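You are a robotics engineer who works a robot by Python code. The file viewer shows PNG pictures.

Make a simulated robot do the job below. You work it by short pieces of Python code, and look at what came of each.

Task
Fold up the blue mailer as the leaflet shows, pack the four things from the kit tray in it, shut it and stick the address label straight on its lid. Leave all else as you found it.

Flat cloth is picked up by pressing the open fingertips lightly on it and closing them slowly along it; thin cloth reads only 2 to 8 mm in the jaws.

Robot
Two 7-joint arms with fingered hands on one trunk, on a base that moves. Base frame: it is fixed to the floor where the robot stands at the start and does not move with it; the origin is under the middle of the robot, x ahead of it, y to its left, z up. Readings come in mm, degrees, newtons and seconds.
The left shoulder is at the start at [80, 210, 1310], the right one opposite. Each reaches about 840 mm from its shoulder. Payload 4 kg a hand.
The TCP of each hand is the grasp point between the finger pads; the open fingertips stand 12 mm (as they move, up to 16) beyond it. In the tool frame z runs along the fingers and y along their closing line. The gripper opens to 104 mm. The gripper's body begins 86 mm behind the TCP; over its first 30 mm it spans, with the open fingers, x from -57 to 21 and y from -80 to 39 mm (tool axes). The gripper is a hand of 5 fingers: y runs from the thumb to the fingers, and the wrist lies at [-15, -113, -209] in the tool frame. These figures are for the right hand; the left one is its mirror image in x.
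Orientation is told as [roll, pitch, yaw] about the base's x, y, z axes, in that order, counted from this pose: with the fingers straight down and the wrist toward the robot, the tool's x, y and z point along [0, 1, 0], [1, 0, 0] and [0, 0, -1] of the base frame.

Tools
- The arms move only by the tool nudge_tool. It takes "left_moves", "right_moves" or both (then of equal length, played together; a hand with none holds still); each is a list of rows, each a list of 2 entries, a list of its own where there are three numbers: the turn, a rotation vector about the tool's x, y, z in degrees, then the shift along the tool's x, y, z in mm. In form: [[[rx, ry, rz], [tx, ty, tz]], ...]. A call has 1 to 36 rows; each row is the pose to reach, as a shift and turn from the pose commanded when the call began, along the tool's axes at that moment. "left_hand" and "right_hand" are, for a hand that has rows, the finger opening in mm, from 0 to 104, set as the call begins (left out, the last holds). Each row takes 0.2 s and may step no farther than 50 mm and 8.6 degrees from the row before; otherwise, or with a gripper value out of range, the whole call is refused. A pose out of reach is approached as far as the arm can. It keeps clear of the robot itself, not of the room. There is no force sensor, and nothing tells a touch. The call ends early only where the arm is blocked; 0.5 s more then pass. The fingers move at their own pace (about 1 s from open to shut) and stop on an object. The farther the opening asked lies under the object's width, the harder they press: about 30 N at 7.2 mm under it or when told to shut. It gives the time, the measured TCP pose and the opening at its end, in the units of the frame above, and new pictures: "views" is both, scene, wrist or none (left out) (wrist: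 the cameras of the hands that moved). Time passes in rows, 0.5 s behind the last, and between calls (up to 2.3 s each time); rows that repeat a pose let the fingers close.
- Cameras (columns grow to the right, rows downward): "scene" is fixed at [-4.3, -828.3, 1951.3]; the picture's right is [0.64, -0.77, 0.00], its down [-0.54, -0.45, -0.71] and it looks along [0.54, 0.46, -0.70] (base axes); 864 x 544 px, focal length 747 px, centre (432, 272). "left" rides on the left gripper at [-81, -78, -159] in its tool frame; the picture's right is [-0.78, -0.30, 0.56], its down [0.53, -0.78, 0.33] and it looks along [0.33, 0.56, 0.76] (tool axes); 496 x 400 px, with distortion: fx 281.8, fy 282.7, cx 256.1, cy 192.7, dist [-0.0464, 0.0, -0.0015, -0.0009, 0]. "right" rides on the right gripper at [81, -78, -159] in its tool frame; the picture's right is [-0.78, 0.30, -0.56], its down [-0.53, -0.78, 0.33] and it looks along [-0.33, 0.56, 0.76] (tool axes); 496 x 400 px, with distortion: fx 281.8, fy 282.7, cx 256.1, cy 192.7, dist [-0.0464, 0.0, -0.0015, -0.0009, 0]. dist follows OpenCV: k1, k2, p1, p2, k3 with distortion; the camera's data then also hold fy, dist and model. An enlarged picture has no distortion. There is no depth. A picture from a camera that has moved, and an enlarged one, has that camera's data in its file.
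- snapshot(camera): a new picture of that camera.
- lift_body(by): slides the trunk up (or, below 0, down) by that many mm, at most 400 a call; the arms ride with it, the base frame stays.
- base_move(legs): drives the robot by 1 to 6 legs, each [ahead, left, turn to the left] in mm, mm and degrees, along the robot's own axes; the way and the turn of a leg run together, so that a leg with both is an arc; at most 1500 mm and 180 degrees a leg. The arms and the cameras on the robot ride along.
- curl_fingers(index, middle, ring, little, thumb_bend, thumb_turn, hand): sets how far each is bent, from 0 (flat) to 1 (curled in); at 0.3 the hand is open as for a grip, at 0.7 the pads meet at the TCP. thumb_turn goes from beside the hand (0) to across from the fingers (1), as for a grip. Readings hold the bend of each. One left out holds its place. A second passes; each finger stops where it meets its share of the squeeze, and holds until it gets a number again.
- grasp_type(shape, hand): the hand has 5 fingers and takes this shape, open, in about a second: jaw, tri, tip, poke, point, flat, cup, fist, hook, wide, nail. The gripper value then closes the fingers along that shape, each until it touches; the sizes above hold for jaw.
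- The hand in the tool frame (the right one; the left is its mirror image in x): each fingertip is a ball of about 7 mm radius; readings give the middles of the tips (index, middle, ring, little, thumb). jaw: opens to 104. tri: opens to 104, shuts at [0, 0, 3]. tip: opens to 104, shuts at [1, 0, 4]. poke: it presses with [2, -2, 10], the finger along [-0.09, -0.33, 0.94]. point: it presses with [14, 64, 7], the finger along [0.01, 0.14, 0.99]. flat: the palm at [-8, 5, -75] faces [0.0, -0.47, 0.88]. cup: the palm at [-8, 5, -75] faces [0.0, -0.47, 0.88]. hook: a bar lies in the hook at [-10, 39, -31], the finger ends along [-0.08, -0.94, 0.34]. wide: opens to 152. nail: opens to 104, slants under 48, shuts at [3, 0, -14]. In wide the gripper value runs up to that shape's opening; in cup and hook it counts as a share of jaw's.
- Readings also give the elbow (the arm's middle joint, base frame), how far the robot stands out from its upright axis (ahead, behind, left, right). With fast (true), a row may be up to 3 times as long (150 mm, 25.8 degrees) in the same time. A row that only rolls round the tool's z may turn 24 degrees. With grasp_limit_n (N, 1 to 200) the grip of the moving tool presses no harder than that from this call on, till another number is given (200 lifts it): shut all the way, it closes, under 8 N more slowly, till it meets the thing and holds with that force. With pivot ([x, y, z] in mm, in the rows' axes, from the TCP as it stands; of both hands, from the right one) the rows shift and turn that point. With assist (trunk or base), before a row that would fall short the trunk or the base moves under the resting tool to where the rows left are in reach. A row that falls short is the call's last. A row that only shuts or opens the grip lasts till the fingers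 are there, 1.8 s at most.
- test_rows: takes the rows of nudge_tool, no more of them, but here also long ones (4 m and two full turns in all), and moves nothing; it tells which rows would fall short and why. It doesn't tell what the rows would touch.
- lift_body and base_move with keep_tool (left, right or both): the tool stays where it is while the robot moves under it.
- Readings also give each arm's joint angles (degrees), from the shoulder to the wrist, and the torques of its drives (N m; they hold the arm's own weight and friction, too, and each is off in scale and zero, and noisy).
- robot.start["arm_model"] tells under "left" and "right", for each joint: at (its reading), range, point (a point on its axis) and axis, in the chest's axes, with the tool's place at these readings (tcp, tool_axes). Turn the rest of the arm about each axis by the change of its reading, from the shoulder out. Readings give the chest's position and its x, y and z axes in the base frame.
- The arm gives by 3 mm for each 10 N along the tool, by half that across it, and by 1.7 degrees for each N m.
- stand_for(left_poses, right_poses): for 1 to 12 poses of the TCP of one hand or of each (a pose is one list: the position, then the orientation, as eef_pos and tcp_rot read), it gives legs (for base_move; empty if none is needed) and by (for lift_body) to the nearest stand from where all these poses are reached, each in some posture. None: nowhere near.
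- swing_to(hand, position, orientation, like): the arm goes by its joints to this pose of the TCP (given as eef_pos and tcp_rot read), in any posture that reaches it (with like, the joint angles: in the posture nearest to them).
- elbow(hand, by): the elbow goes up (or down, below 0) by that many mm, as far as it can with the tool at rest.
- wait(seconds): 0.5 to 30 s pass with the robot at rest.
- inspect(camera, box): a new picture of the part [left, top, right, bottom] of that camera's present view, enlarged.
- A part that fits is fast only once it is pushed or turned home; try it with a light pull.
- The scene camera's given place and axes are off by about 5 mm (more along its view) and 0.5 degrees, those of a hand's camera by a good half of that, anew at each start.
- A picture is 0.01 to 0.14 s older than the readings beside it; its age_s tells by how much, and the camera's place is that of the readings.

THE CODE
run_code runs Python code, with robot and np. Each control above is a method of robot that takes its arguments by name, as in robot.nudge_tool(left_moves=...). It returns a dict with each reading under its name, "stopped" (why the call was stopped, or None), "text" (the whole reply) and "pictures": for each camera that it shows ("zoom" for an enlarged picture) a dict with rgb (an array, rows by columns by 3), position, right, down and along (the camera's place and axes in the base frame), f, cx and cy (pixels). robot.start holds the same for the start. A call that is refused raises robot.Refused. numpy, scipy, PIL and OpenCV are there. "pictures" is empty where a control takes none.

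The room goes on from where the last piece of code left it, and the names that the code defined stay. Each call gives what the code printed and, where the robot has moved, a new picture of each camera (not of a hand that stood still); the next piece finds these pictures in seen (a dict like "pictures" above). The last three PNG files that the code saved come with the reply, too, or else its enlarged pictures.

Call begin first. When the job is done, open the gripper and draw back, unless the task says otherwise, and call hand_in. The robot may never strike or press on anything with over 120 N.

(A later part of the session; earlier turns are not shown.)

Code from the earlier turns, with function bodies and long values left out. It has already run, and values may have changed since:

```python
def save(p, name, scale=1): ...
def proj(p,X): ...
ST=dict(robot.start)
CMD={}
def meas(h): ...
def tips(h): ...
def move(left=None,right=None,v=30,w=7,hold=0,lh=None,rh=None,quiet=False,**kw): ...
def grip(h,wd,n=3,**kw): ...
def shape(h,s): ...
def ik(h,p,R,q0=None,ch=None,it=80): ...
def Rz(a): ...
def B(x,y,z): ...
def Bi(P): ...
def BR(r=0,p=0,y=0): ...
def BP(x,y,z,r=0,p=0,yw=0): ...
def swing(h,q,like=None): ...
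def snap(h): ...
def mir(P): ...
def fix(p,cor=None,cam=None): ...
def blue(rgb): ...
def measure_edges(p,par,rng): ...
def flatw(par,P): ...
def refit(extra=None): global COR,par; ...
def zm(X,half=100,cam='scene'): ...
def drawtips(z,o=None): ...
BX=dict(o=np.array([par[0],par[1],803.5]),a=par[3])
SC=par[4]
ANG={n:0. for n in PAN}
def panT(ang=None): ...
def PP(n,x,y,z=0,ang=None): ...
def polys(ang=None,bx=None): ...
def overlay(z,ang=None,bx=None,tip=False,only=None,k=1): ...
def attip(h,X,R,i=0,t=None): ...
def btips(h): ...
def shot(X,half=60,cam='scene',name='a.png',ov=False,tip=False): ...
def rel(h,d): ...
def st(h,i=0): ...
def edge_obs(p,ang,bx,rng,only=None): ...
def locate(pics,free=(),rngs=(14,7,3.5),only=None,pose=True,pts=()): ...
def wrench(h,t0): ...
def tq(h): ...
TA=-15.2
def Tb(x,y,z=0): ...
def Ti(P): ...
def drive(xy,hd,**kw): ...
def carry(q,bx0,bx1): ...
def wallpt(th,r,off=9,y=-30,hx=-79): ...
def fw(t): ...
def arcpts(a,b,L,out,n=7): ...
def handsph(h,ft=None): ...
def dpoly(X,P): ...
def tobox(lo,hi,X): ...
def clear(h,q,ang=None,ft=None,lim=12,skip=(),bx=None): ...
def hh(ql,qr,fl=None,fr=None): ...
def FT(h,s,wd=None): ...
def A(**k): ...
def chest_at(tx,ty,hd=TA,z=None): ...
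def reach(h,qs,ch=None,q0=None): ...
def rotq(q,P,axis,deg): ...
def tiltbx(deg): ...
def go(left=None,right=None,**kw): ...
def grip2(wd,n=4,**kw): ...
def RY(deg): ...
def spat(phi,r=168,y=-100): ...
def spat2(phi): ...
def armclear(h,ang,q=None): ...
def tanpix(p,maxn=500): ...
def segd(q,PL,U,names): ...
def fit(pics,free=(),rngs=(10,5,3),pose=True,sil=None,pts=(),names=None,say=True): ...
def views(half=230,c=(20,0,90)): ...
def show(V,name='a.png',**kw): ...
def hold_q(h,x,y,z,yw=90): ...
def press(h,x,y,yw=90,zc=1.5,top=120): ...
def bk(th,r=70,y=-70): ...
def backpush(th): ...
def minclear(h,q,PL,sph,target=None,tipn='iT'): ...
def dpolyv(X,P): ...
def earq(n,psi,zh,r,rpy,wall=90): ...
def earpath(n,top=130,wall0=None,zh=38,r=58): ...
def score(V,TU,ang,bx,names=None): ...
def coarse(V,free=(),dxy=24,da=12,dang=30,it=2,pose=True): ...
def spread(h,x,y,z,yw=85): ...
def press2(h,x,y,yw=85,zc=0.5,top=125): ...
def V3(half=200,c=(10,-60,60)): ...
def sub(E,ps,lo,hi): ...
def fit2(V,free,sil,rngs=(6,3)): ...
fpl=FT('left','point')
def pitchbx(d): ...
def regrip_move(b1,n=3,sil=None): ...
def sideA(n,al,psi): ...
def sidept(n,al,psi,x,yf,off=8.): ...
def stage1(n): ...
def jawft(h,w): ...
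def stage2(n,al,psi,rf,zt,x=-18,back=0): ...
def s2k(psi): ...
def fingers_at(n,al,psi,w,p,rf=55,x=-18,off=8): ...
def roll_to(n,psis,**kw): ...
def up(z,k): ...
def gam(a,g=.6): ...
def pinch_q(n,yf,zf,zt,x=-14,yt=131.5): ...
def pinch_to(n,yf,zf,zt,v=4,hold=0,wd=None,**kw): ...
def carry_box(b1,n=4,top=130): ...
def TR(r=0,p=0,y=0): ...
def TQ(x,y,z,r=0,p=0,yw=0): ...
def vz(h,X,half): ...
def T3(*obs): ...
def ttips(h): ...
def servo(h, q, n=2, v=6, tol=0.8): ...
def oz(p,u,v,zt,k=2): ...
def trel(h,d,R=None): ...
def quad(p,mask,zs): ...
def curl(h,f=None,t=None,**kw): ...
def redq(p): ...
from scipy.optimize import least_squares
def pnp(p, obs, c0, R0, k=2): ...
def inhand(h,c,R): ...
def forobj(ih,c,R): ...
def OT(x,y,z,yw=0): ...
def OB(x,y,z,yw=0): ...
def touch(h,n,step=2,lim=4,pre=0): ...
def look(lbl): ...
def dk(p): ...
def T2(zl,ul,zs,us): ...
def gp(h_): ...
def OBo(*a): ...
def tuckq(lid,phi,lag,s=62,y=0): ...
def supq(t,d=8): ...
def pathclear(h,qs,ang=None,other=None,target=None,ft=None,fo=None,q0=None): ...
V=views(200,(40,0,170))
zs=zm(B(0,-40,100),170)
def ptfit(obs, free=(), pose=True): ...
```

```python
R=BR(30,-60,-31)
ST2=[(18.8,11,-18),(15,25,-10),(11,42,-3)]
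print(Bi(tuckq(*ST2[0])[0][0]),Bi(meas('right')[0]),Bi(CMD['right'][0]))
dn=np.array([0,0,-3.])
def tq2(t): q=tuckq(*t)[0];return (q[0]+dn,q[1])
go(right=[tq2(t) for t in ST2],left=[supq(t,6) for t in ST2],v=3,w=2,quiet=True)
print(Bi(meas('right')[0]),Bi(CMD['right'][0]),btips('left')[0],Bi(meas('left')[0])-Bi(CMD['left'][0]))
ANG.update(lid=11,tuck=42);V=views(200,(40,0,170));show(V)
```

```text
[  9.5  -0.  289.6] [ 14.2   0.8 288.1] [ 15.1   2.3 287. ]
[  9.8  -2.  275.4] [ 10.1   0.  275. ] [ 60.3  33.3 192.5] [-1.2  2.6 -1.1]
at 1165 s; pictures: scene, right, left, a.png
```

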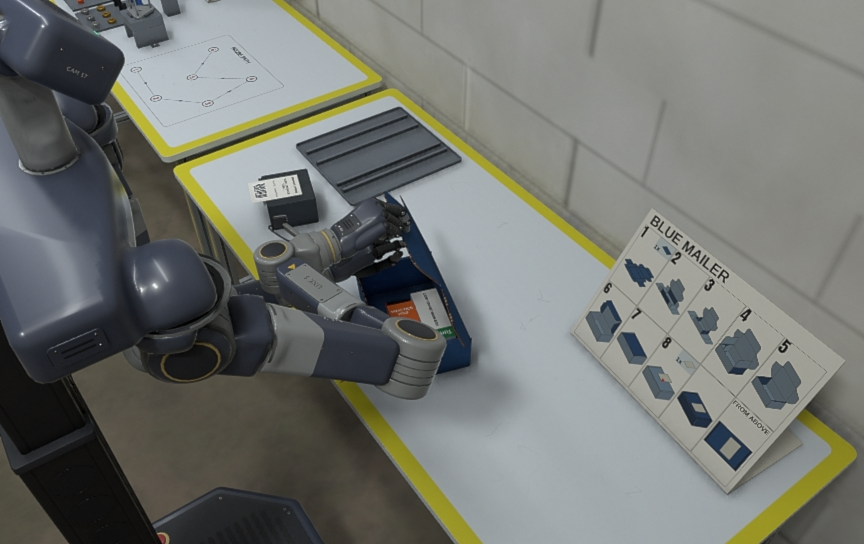

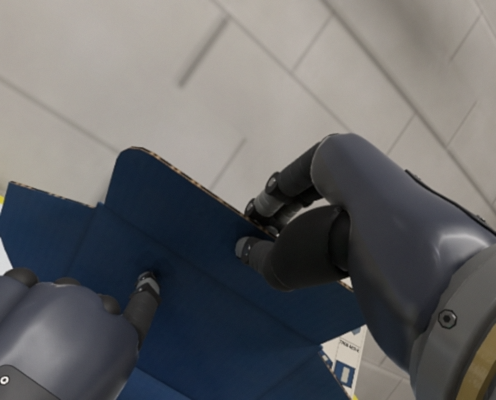

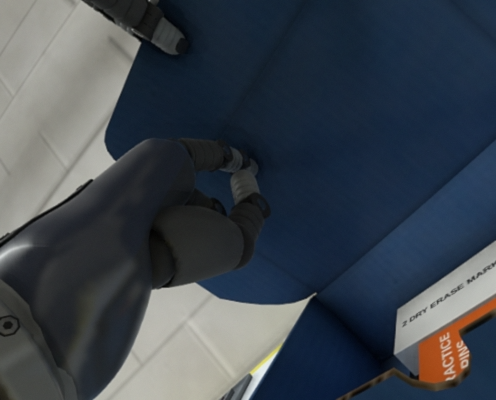

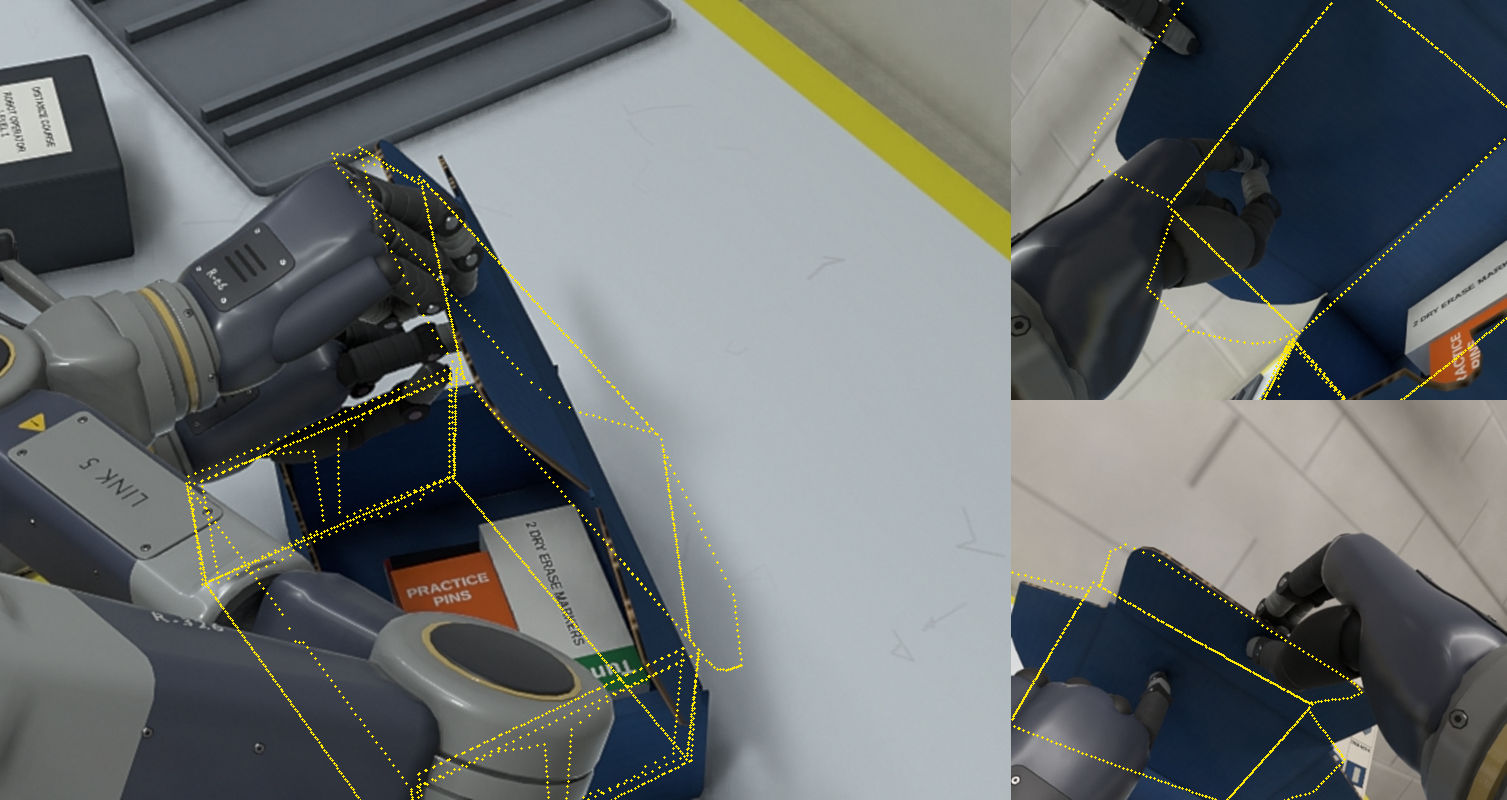

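```python
save(gam(up(V[1],2)),'a.png');save(gam(up(V[2],2)),'b.png');zs=zm(B(0,-40,100),190);save(gam(up(zs,1.5)),'c.png')
```

```text
at 1165 s; pictures: a.png, b.png, c.png
```

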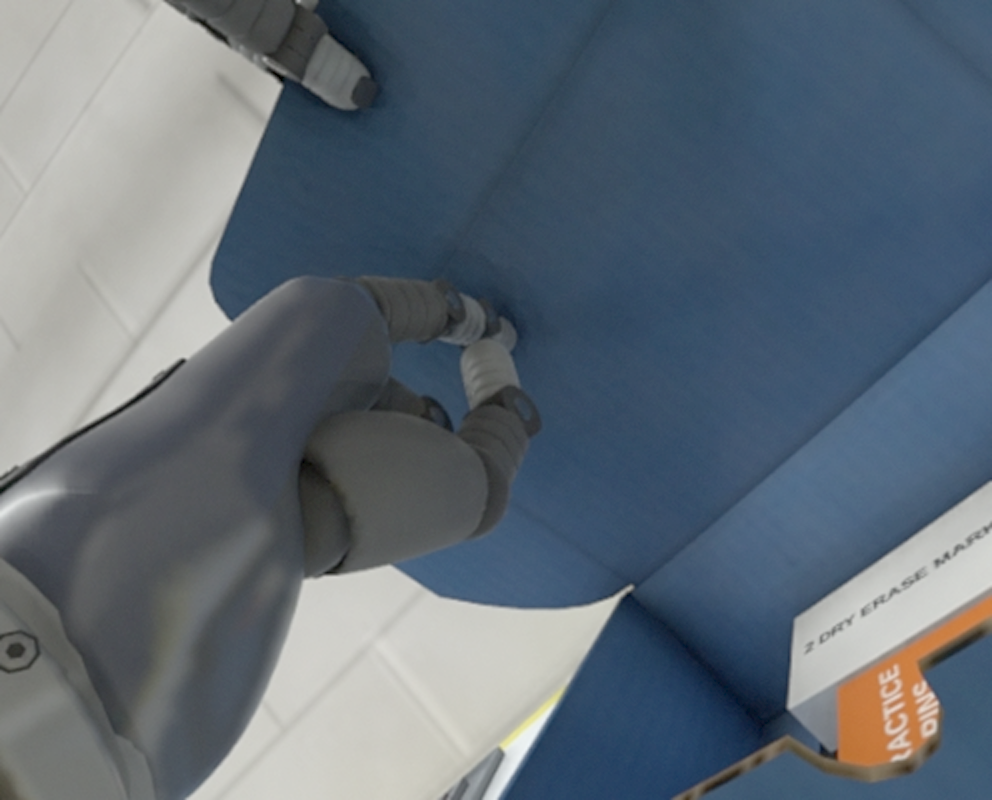

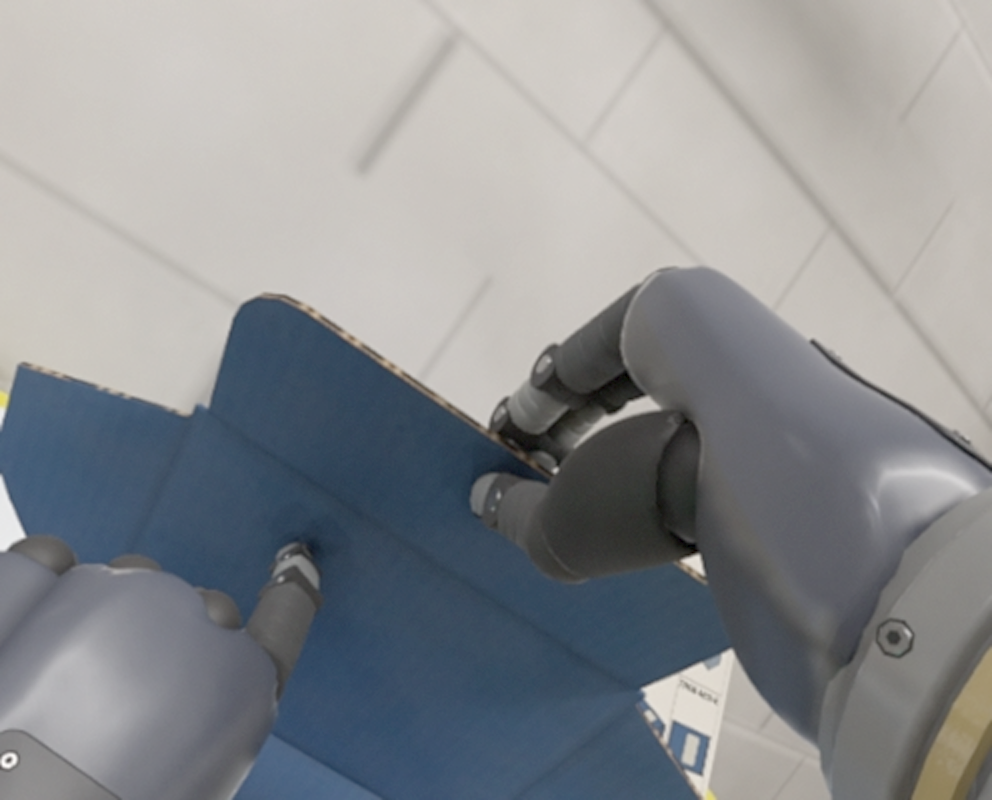

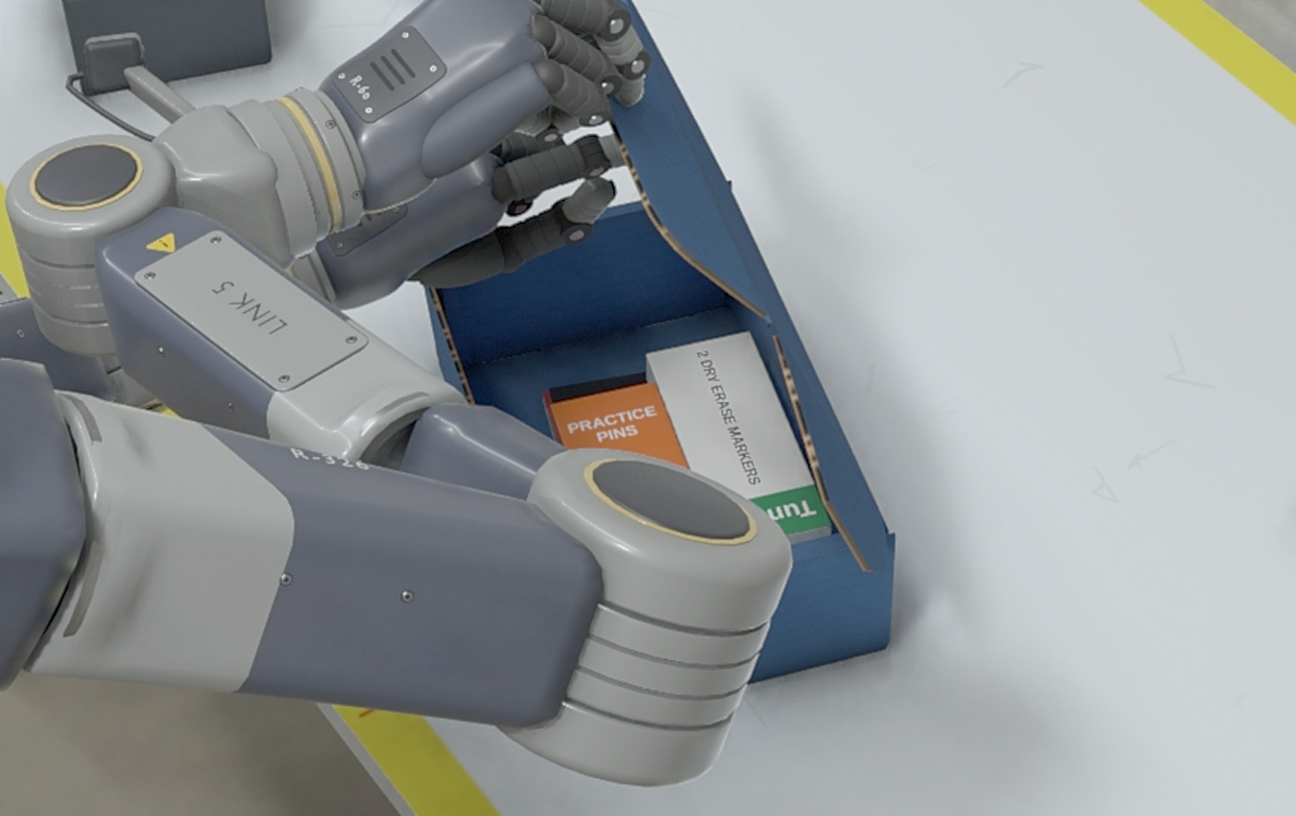

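```python
ANG.update(lid=22,tuck=20)
ptfit([(V[1],2,'lid',161.5,112,632,589),(V[1],2,'front',-160.5,11,787,740),(V[1],2,'front',-160.5,-11,920,662),(V[2],2,'lid',315,112,196,405),(V[2],2,'lid',315,-112,644,696),(V[2],2,'tuck',391,85,281,298),(zs,1.5,'lid',315,-112,768,322),(zs,1.5,'floor',80,-123,889,648),(zs,1.5,'soR',80,-206,894,536),(zs,1.5,'soL',80,206,731,182),(zs,1.5,'tuck',391,-85,640,190)],['lid','tuck'])
show(V);print(Ti(BX['o']),BX['a']-TA,btips('left')[0],btips('right')[[0,1,4]],clear('left',meas('left'),lim=30))
```

```text
res [ 2.7 -2.7 -0.1 -0.5 -0.6 -0.1 -1.3 -0.8 -1.2 -1.8  6.1  3.  -0.4  2.8 -1.2  0.2 -0.6 -2.2 -1.2 -0.6  0.6  5.6] moved [23.2 -5.7] -14.0 {'lid': 26.0, 'tuck': 13.6}
[197.9 -47.6   1. ] -17.447815906836798 [ 26.7  46.8 192.5] [[ -8.    7.9 277.7]
 [ -7.9  -6.8 275.6]
 [-16.2   0.3 268.5]] {'lid': ('iT', 1), 'tuck': ('i', 18)}
at 1165 s; pictures: a.png
```

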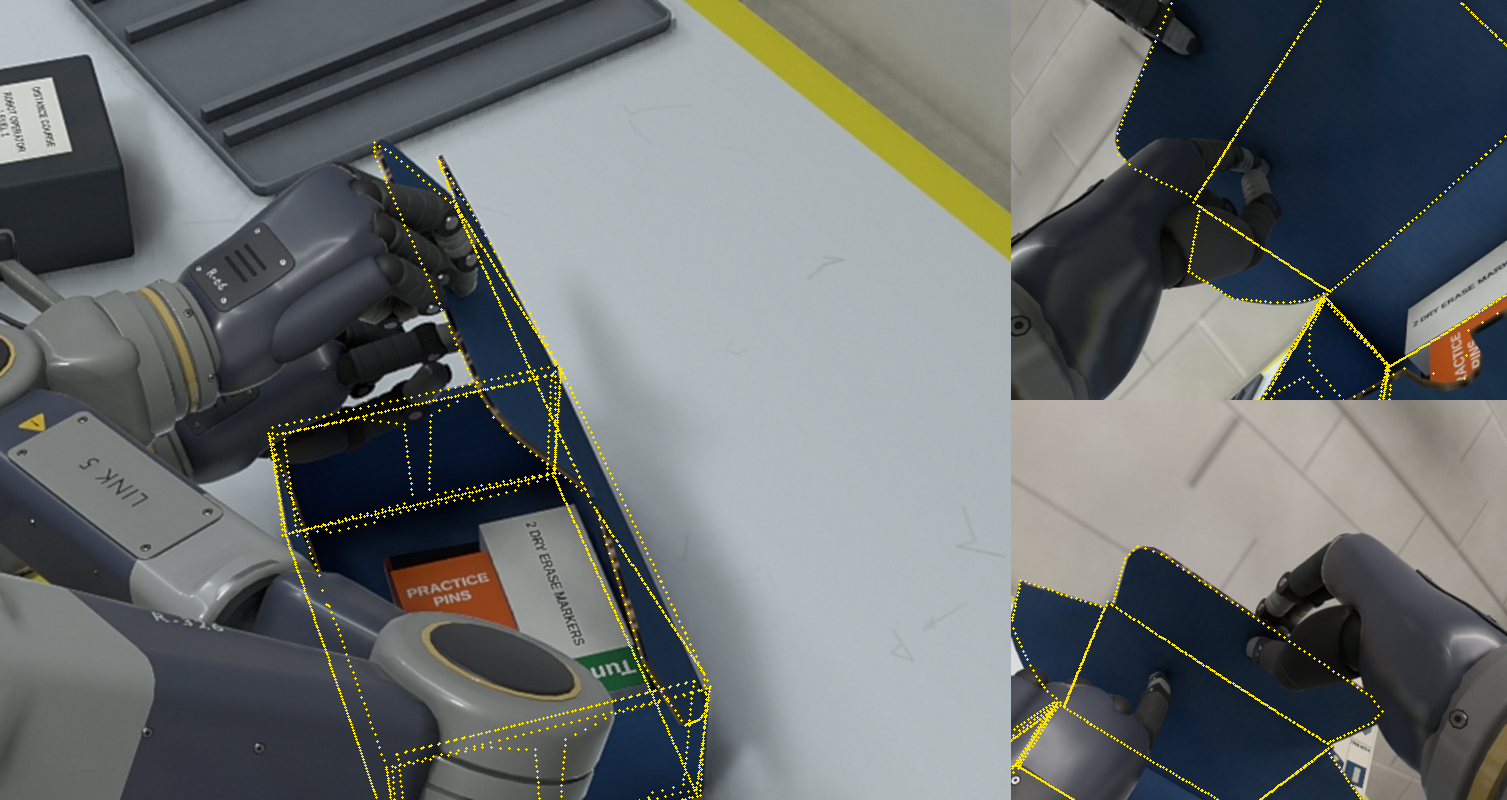

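```python
R=BR(30,-60,-20)
def supq(t,d=8,y=8):
    qr,a=tuckq(*t);return attip('left',B(*PP('lid',161.5+115,y,d,a)),R)
def tq2(t,c):
    q=tuckq(*t)[0];u=q[0]-B(82,0,83);u/=np.linalg.norm(u);return (q[0]-c*u,q[1])
t_=(26,13.6,-15)
print(Bi(tuckq(*t_)[0][0]),Bi(meas('right')[0]))
for t in (t_,(22,26,-10),(17,40,-4),(12,55,2)): print(hh(supq(t),tuckq(*t)[0],fpl,FT('right','tri',0)),clear('left',supq(t),tuckq(*t)[1],lim=20))
go(left=supq(t_,16,30),v=5,w=3,quiet=True)
go(right=tq2(t_,9),left=supq(t_,12),v=4,w=2,quiet=True)
print(Bi(meas('right')[0]),Bi(CMD['right'][0]),btips('left')[0],ST['left_joint angles'])
V=views(200,(40,0,170));fit(V,['lid','tuck'],rngs=(7,3.5));show(V)
```

```text
[-18.1   0.  277.1] [-13.9   0.4 275.4]
('i', 't', 56) {'lid': ('iT', 0)}
('i', 't', 49) {'lid': ('iT', 0)}
('i', 't', 42) {'lid': ('iT', 0)}
('wrist', 'wrist', 26) {'lid': ('iT', 0)}
[-15.7   0.5 271.9] [-13.9   0.  269.1] [ 24.8   9.5 184.3] [90.4, -46.7, -51.8, 79.9, 94.0, -55.1, -160.6]
sil [15, 12, 20] tan [267, 300, 300] med 0.24 moved [ 2.5 -0.4] -0.7 {'lid': 28.1, 'tuck': 10.7}
at 1168 s; pictures: scene, right, left, a.png
```

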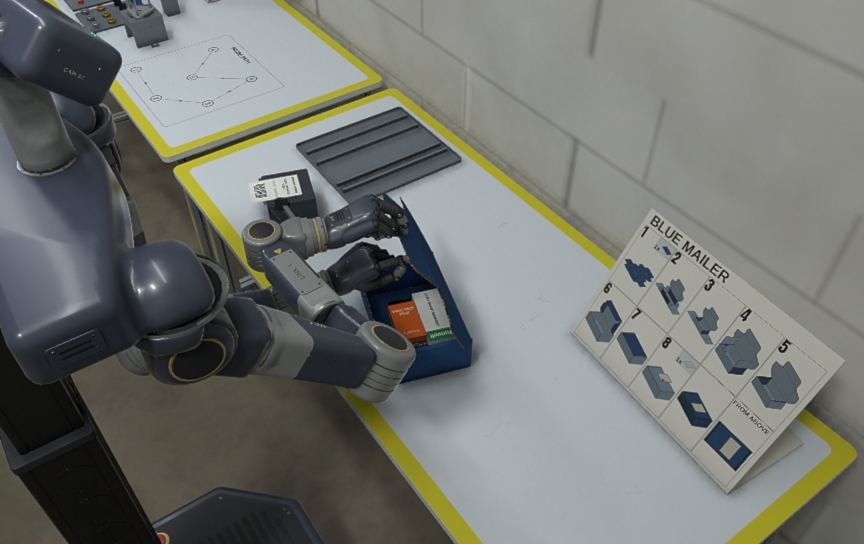

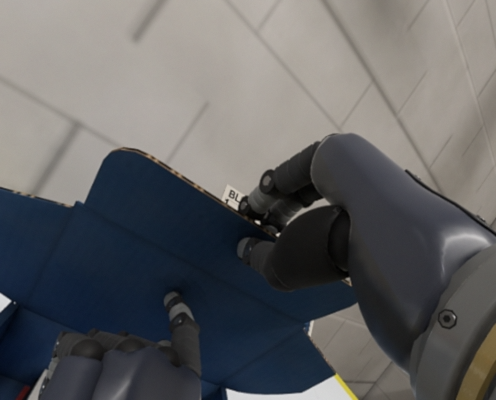

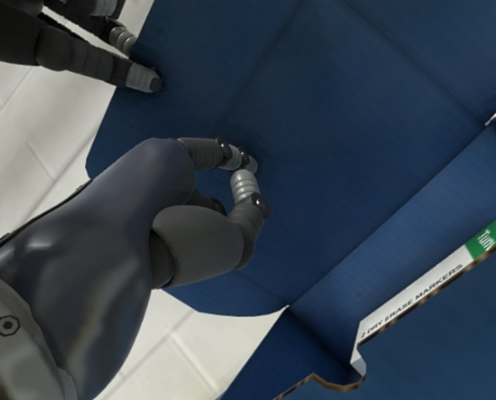

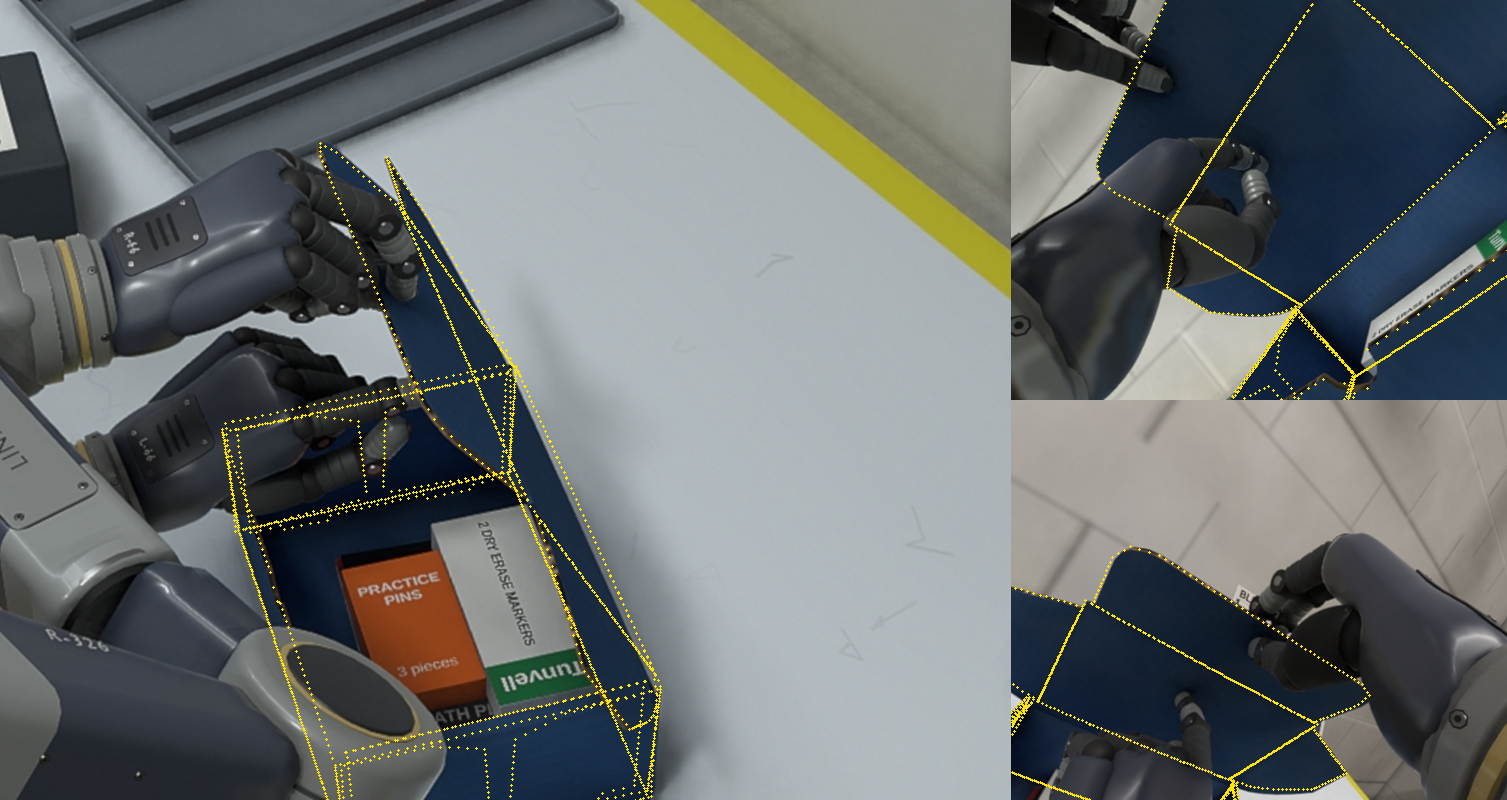

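```python
def rad(P): return np.linalg.norm((Bi(P)-[82,0,83])[[0,2]])
def step(t,c=10,sup=True,v=3):
    q=tuckq(*t)[0];H=B(82,0,83);u=q[0]-H;r=np.linalg.norm(u);u/=r
    rr=min(r,rad(meas('right')[0])-c)
    kw=dict(right=(H+u*rr,q[1]))
    if sup: kw['left']=supq(t,7)
    move(v=v,w=2.5,quiet=True,**kw);print(t,'plan r %.0f cmd %.0f meas %.0f'%(r,rr,rad(meas('right')[0])),btips('left')[0],ST['right_grip_width'])
step((28,11,-14),10)
for t in((26,17,-12),(24,24,-10),(22,31,-8)): step(t,10)
ANG.update(lid=22,tuck=31)
V=views(200,(40,0,170));coarse(V,['tuck','lid'],pose=False,dang=12);fit(V,['lid','tuck'],rngs=(7,3.5));show(V)
```

```text
(28, 11, -14) plan r 219 cmd 204 meas 206 [ 26.9   8.9 183.6] 0.3
(26, 17, -12) plan r 218 cmd 196 meas 201 [ 28.7   9.7 185.8] 0.2
(24, 24, -10) plan r 216 cmd 191 meas 196 [ 31.6   9.7 188.2] 0.2
(22, 31, -8) plan r 213 cmd 186 meas 190 [ 37.2  10.2 189.8] 0.2
sil [15, 11, 16] tan [143, 123, 300] med 0.28 moved [41.  -1.7] -1.7 {'lid': 36.9, 'tuck': 15.8}
at 1173 s; pictures: scene, right, left, a.png
```

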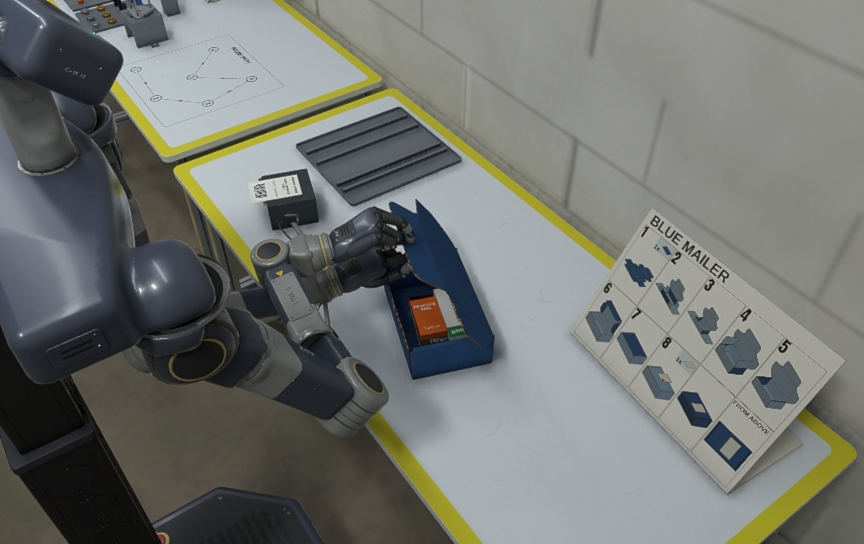

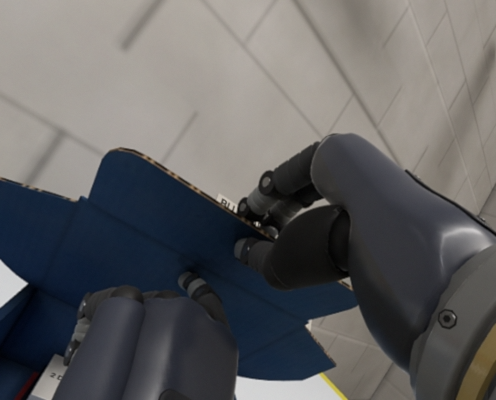

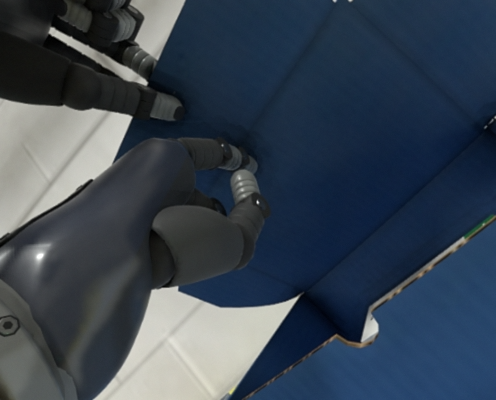

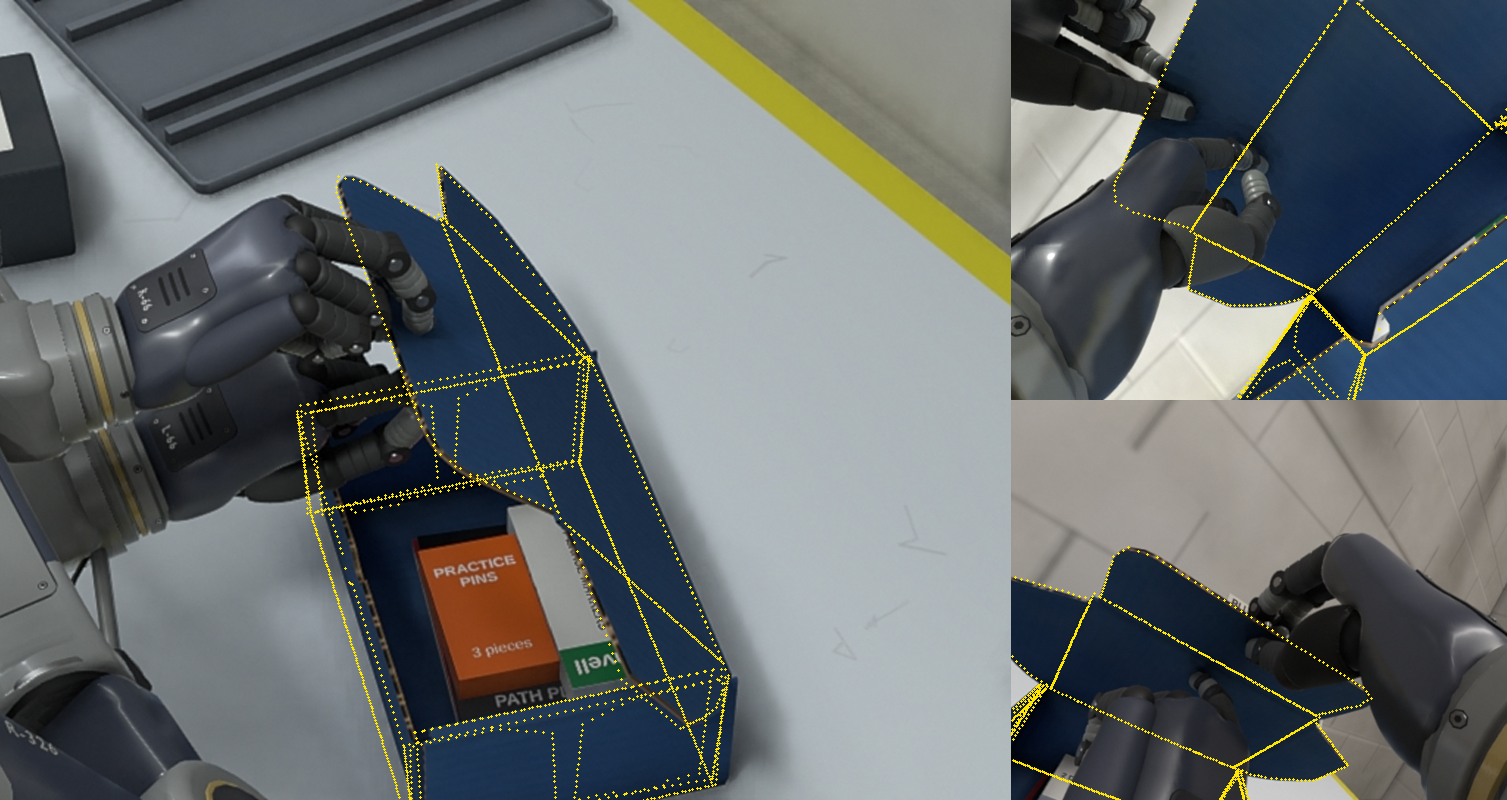

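```python
def hcoord(P):
    R_,t_=panT(ANG)['lid'];return R_.T@(Bi(P)-t_)
def tcoord(P):
    R_,t_=panT(ANG)['tuck'];return R_.T@(Bi(P)-t_)
print(hcoord(tips('left')[0]),tcoord(meas('right')[0]+meas('right')[1]@[0,0,3.5]),Ti(BX['o']))
SP=tcoord(meas('right')[0]+meas('right')[1]@[0,0,3.5])[0]/SC-315;print(SP)
def supq(t,d=7,y=8,h=125):
    qr,a=tuckq(*t);return attip('left',B(*PP('lid',161.5+h,y,d,a)),BR(30,-60,-20))
def st2(t,h,d=5):
    ql,qr=supq(t,d,h=h),tuckq(*t,s=SP)[0];print(t,hh(ql,qr,fpl,FT('right','tri',0)),clear('left',ql,tuckq(*t)[1],lim=10))
    go(left=ql,right=qr,v=3,w=2,quiet=True);print(Bi(meas('right')[0])-Bi(qr[0]),Bi(meas('left')[0])-Bi(ql[0]))
st2((30,35,-2),135)
ANG.update(lid=30,tuck=35)
V=views(200,(40,0,170));coarse(V,['tuck','lid'],pose=False,dang=12);fit(V,['lid','tuck']);show(V)
```

```text
[299.3  11.8  12.3] [373.4   0.2  -1.9] [238.5 -63.2   1. ]
56.56759707948055
(30, 35, -2) ('wrist', 'wrist', 0) {'lid': ('iT', -3), 'tuck': ('i', 6)}
[ 1.6 -1.7  2.1] [-1.6  0.8 -1.6]
sil [3, 1, 12] tan [181, 300, 292] med 0.29 moved [17.2 -6.1] -4.6 {'lid': 37.8, 'tuck': 15.3}
at 1176 s; pictures: scene, right, left, a.png
```

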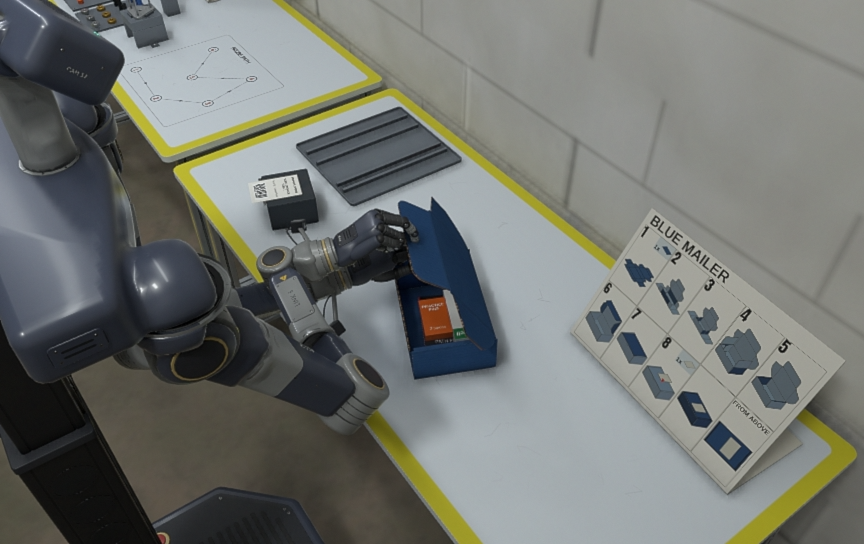

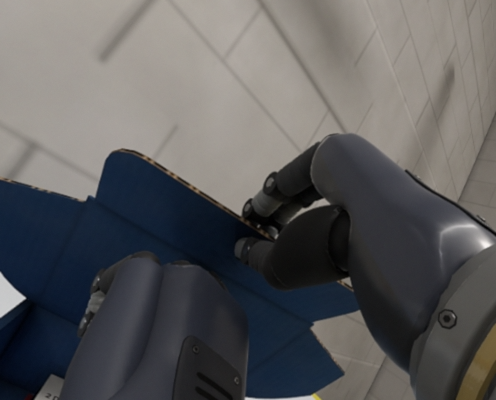

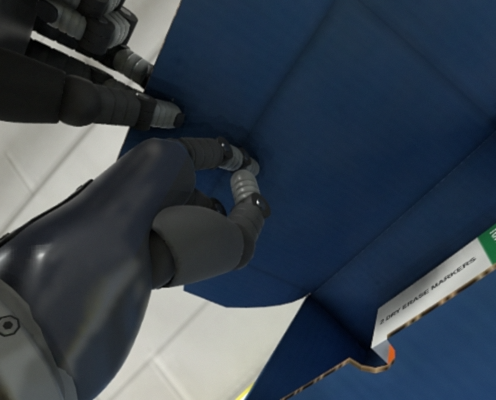

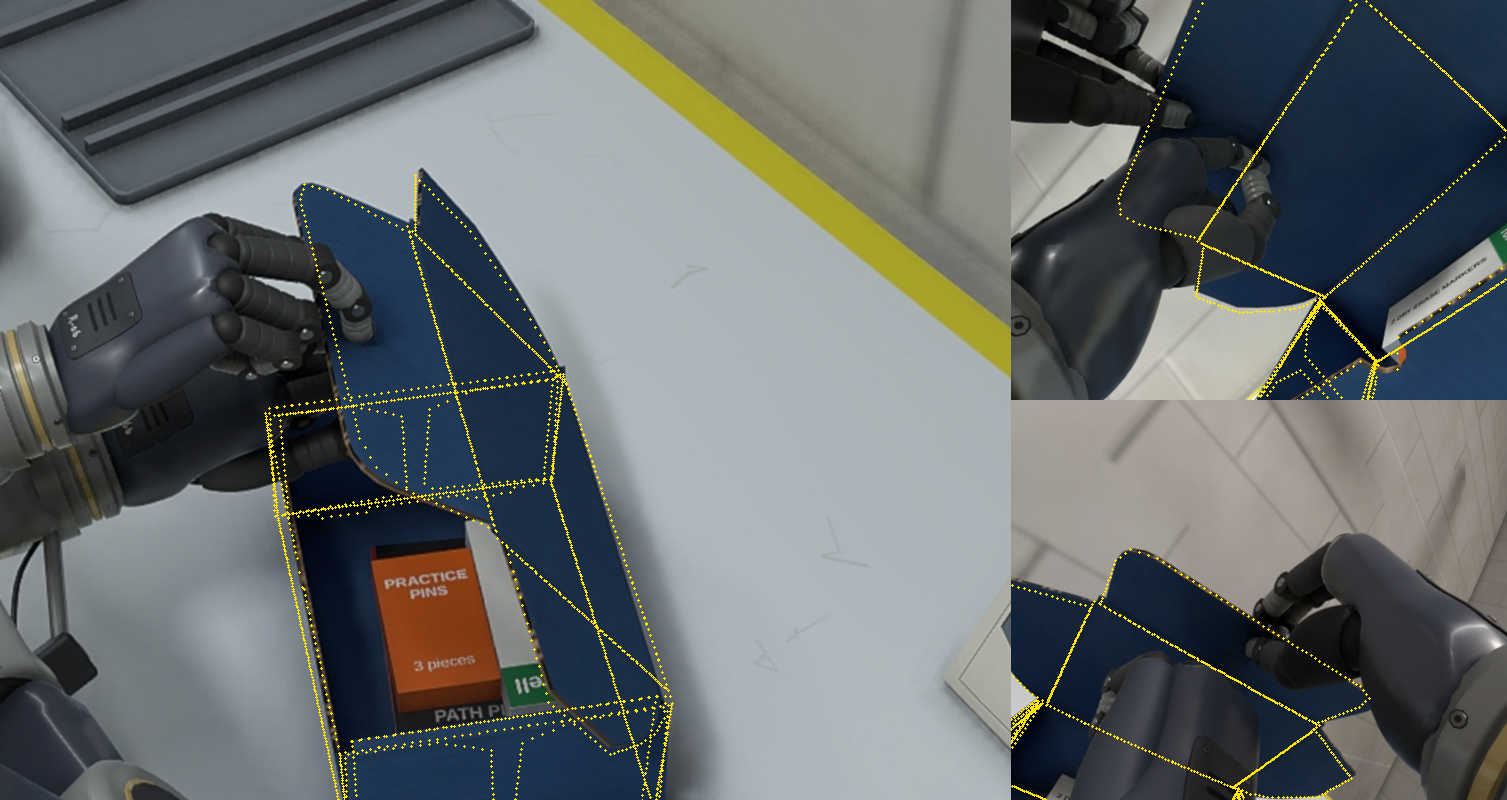

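```python
ql=CMD['left'];path=[(ql[0]+Rz(BX['a'])@[-45,25,-12],ql[1]),(ql[0]+Rz(BX['a'])@[-110,90,-5],ql[1])]
print(pathclear('left',path,other=CMD['right'],target='lid',fo=FT('right','tri',0)),Ti(path[1][0]),Ti(path[1][0]+ql[1]@[15,-113,-209]),ST['left_joint angles'],Ti(ST['left_elbow']))
V2=views(200,(40,0,170))
print(hh(meas('left'),meas('right'),fpl,FT('right','tri',0)))
```

```text
[(3, 'tuck', 'i', 2), (40, 'tuck', 'iT', 27)] [172.5  99.8 146.9] [-54.8 170.5 143.3] [88.3, -35.9, -67.8, 77.8, 104.4, -41.5, -158.8] [-274.9  -11.8  249.2]
('wrist', 'wrist', 5)
at 1176 s; pictures: 1437_zoom.png
```

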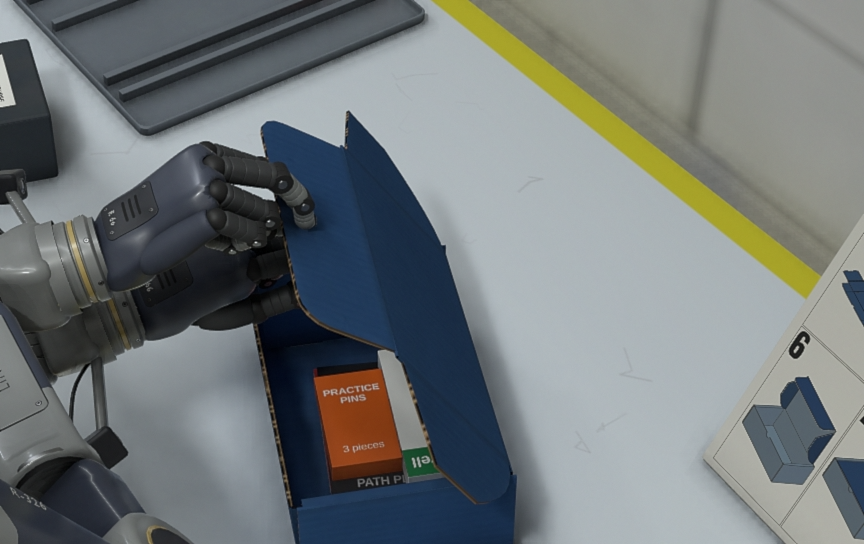

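```python
go(left=(ql[0]+Rz(BX['a'])@[-15,20,-14],ql[1]),v=5,quiet=True)
V=views(200,(40,0,170));fit(V,['lid','tuck'])
SP=tcoord(meas('right')[0]+meas('right')[1]@[0,0,3.5])[0]/SC-315;print(SP,Bi(meas('right')[0]),Bi(tuckq(ANG['lid'],ANG['tuck'],0,s=SP)[0][0]))
l0,p0_=ANG['lid'],ANG['tuck']
go(right=[tuckq(l0-4,p0_-1,-5,s=SP)[0],tuckq(20,11,0,s=SP)[0],tuckq(8,9,0,s=SP)[0]],v=8,w=4,quiet=True)
ANG.update(lid=8,tuck=9)
grip('right',45,3)
go(right=(CMD['right'][0]+[0,0,55],CMD['right'][1]),v=15,quiet=True)
path=[(CMD['left'][0]+Rz(BX['a'])@[-60,50,25],ql[1]),TQ(130,220,240,15,-40,-50),TQ(170,250,270,0,-10,-60)]
print(pathclear('left',path,other=CMD['right'],target='lid'))
go(left=path,v=25)
V=views(200,(40,0,170));coarse(V,['lid','tuck'],dxy=9,da=6,dang=12);fit(V,['lid','tuck','lfL','lfR']);show(V);print(Ti(BX['o']),BX['a']-TA)
```

```text
sil [34, 10, 14] tan [242, 87, 300] med 0.34 moved [-3.6  2.5] 2.3 {'lid': 38.7, 'tuck': 11.3}
60.113539046065625 [-56.2  -0.4 249.6] [-54.7   0.  251.5]
[(50, 'front', 't', 143), (99, 172), (99, 213)]
left at [ 789.1  138.4 1072.9] err [-0.5  1.7  0.4] rot err 0.2 grip 0.0 q [  55.   49.  -35.   85.   76. -100.  -53.]
sil [13, 36, 14] tan [297, 79, 270] med 0.25 moved [0.1 2.3] 0.6 {'lid': 19.1, 'tuck': 1.7, 'lfL': 2.4, 'lfR': 6.5}
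[256.9 -72.7   1. ] -28.079201788059596
at 1189 s; pictures: scene, right, left, a.png
```

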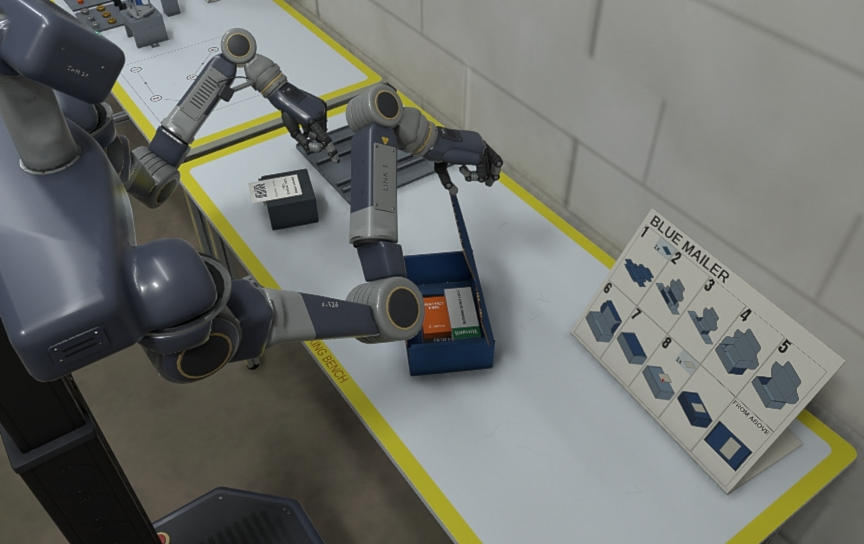

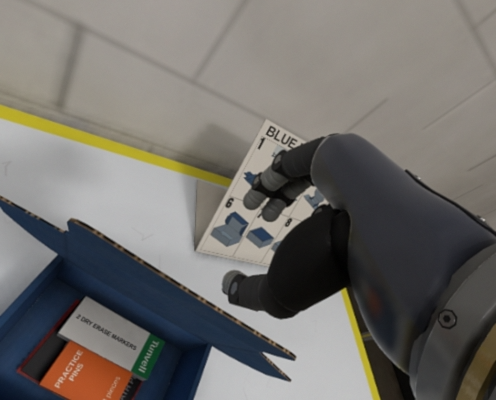

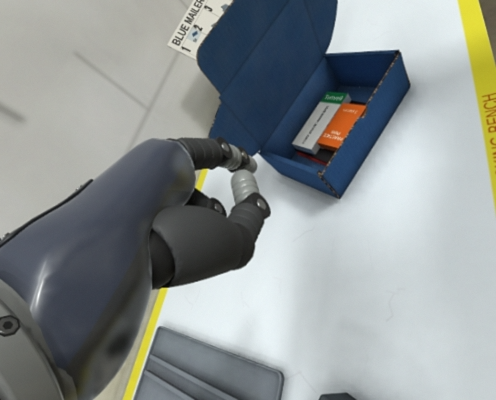

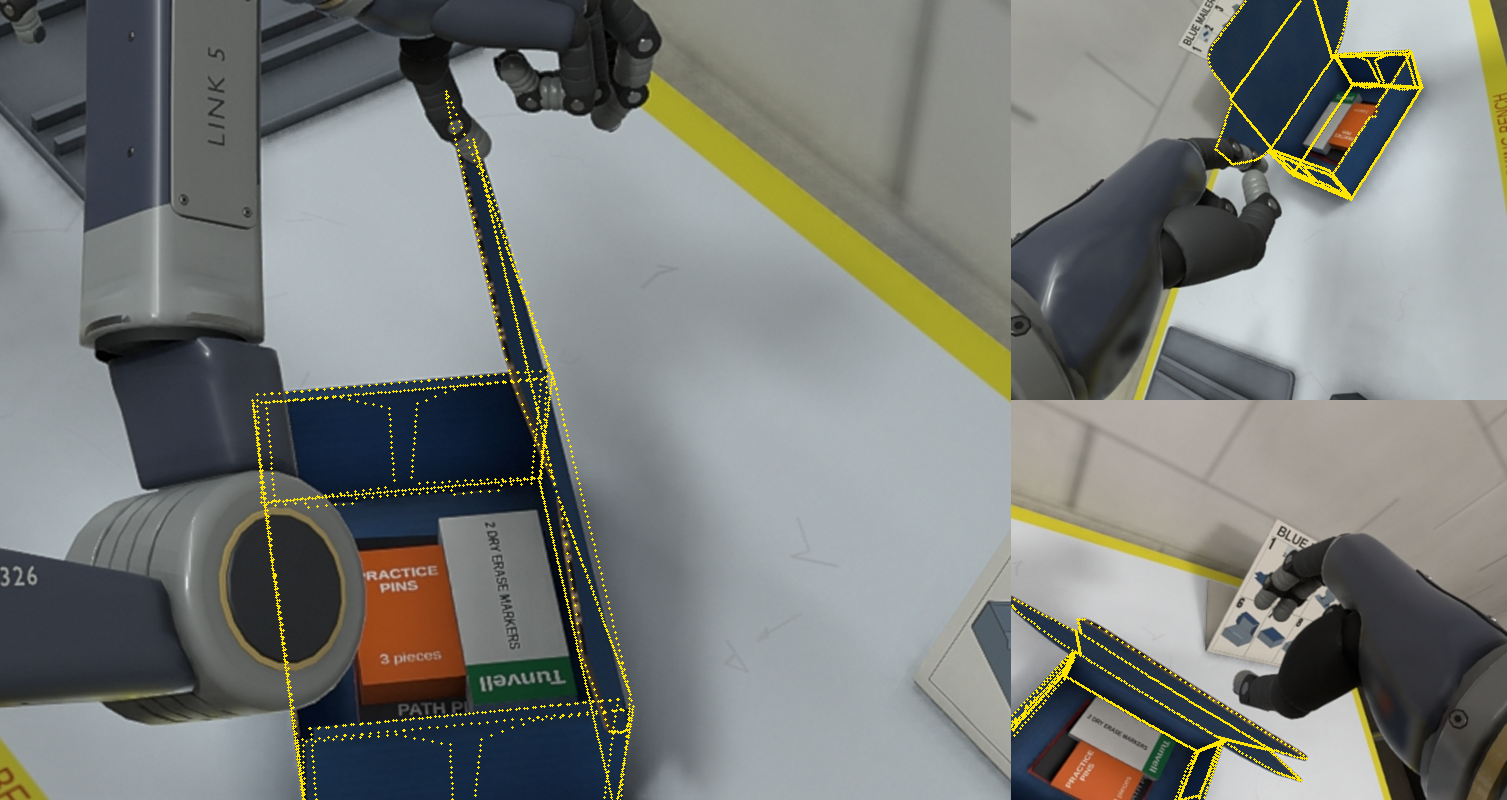

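```python
go(right=[(CMD['right'][0]+Rz(BX['a'])@[-60,-120,20],BR(0,0,20)),BP(-90,-200,260,0,0,60)],v=35,quiet=True)
shape('left','tri');grip2(45,3)
drive(Tb(-255,-20)[:2],TA-10)
ql,qr=BP(-38,119.5,68,0,0,-90),BP(-38,-119.5,68,0,0,90);print(clear('left',ql,lim=15),clear('right',qr,lim=15))
U=np.array([0,0,62.])
print(pathclear('left',[(ql[0]+U+Rz(BX['a'])@[-30,30,40],ql[1]),(ql[0]+U,ql[1]),ql]),pathclear('right',[(qr[0]+U+Rz(BX['a'])@[-30,-30,40],qr[1]),(qr[0]+U,qr[1]),qr]))
b0=dict(BX);b1=dict(o=Tb(205,-40,1),a=TA);bs=[dict(o=b0['o']+(b1['o']-b0['o'])*t,a=b0['a']+(b1['a']-b0['a'])*t) for t in np.linspace(0,1,5)[1:]]
print(reach('left',[ql]+[carry(ql,b0,b) for b in bs]),reach('right',[qr]+[carry(qr,b0,b) for b in bs]))
```

```text
robot [306.4, -13.7, -25.3] [-256.9  -21.8]
{'soL': ('r', 14), 'stL': ('r', 12), 'siL': ('r', 12)} {'soR': ('r', 14), 'stR': ('r', 12), 'siR': ('r', 12)}
[(48, 'tuck', 'palm', 999), (23, 'lid', 'palm', 999), (12, 'stL', 'r', 999)] [(44, 'tuck', 'palm', 999), (23, 'lid', 'palm', 999), (12, 'stR', 'r', 999)]
[(0.0, 26, 49), (0.0, 34, 63), (0.0, 38, 74), (0.0, 40, 84), (0.0, 32, 93)] [(0.0, 28, 89), (0.0, 27, 86), (0.0, 29, 83), (0.0, 36, 80), (0.0, 40, 76)]
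at 1198 s; pictures: scene, right, left
```

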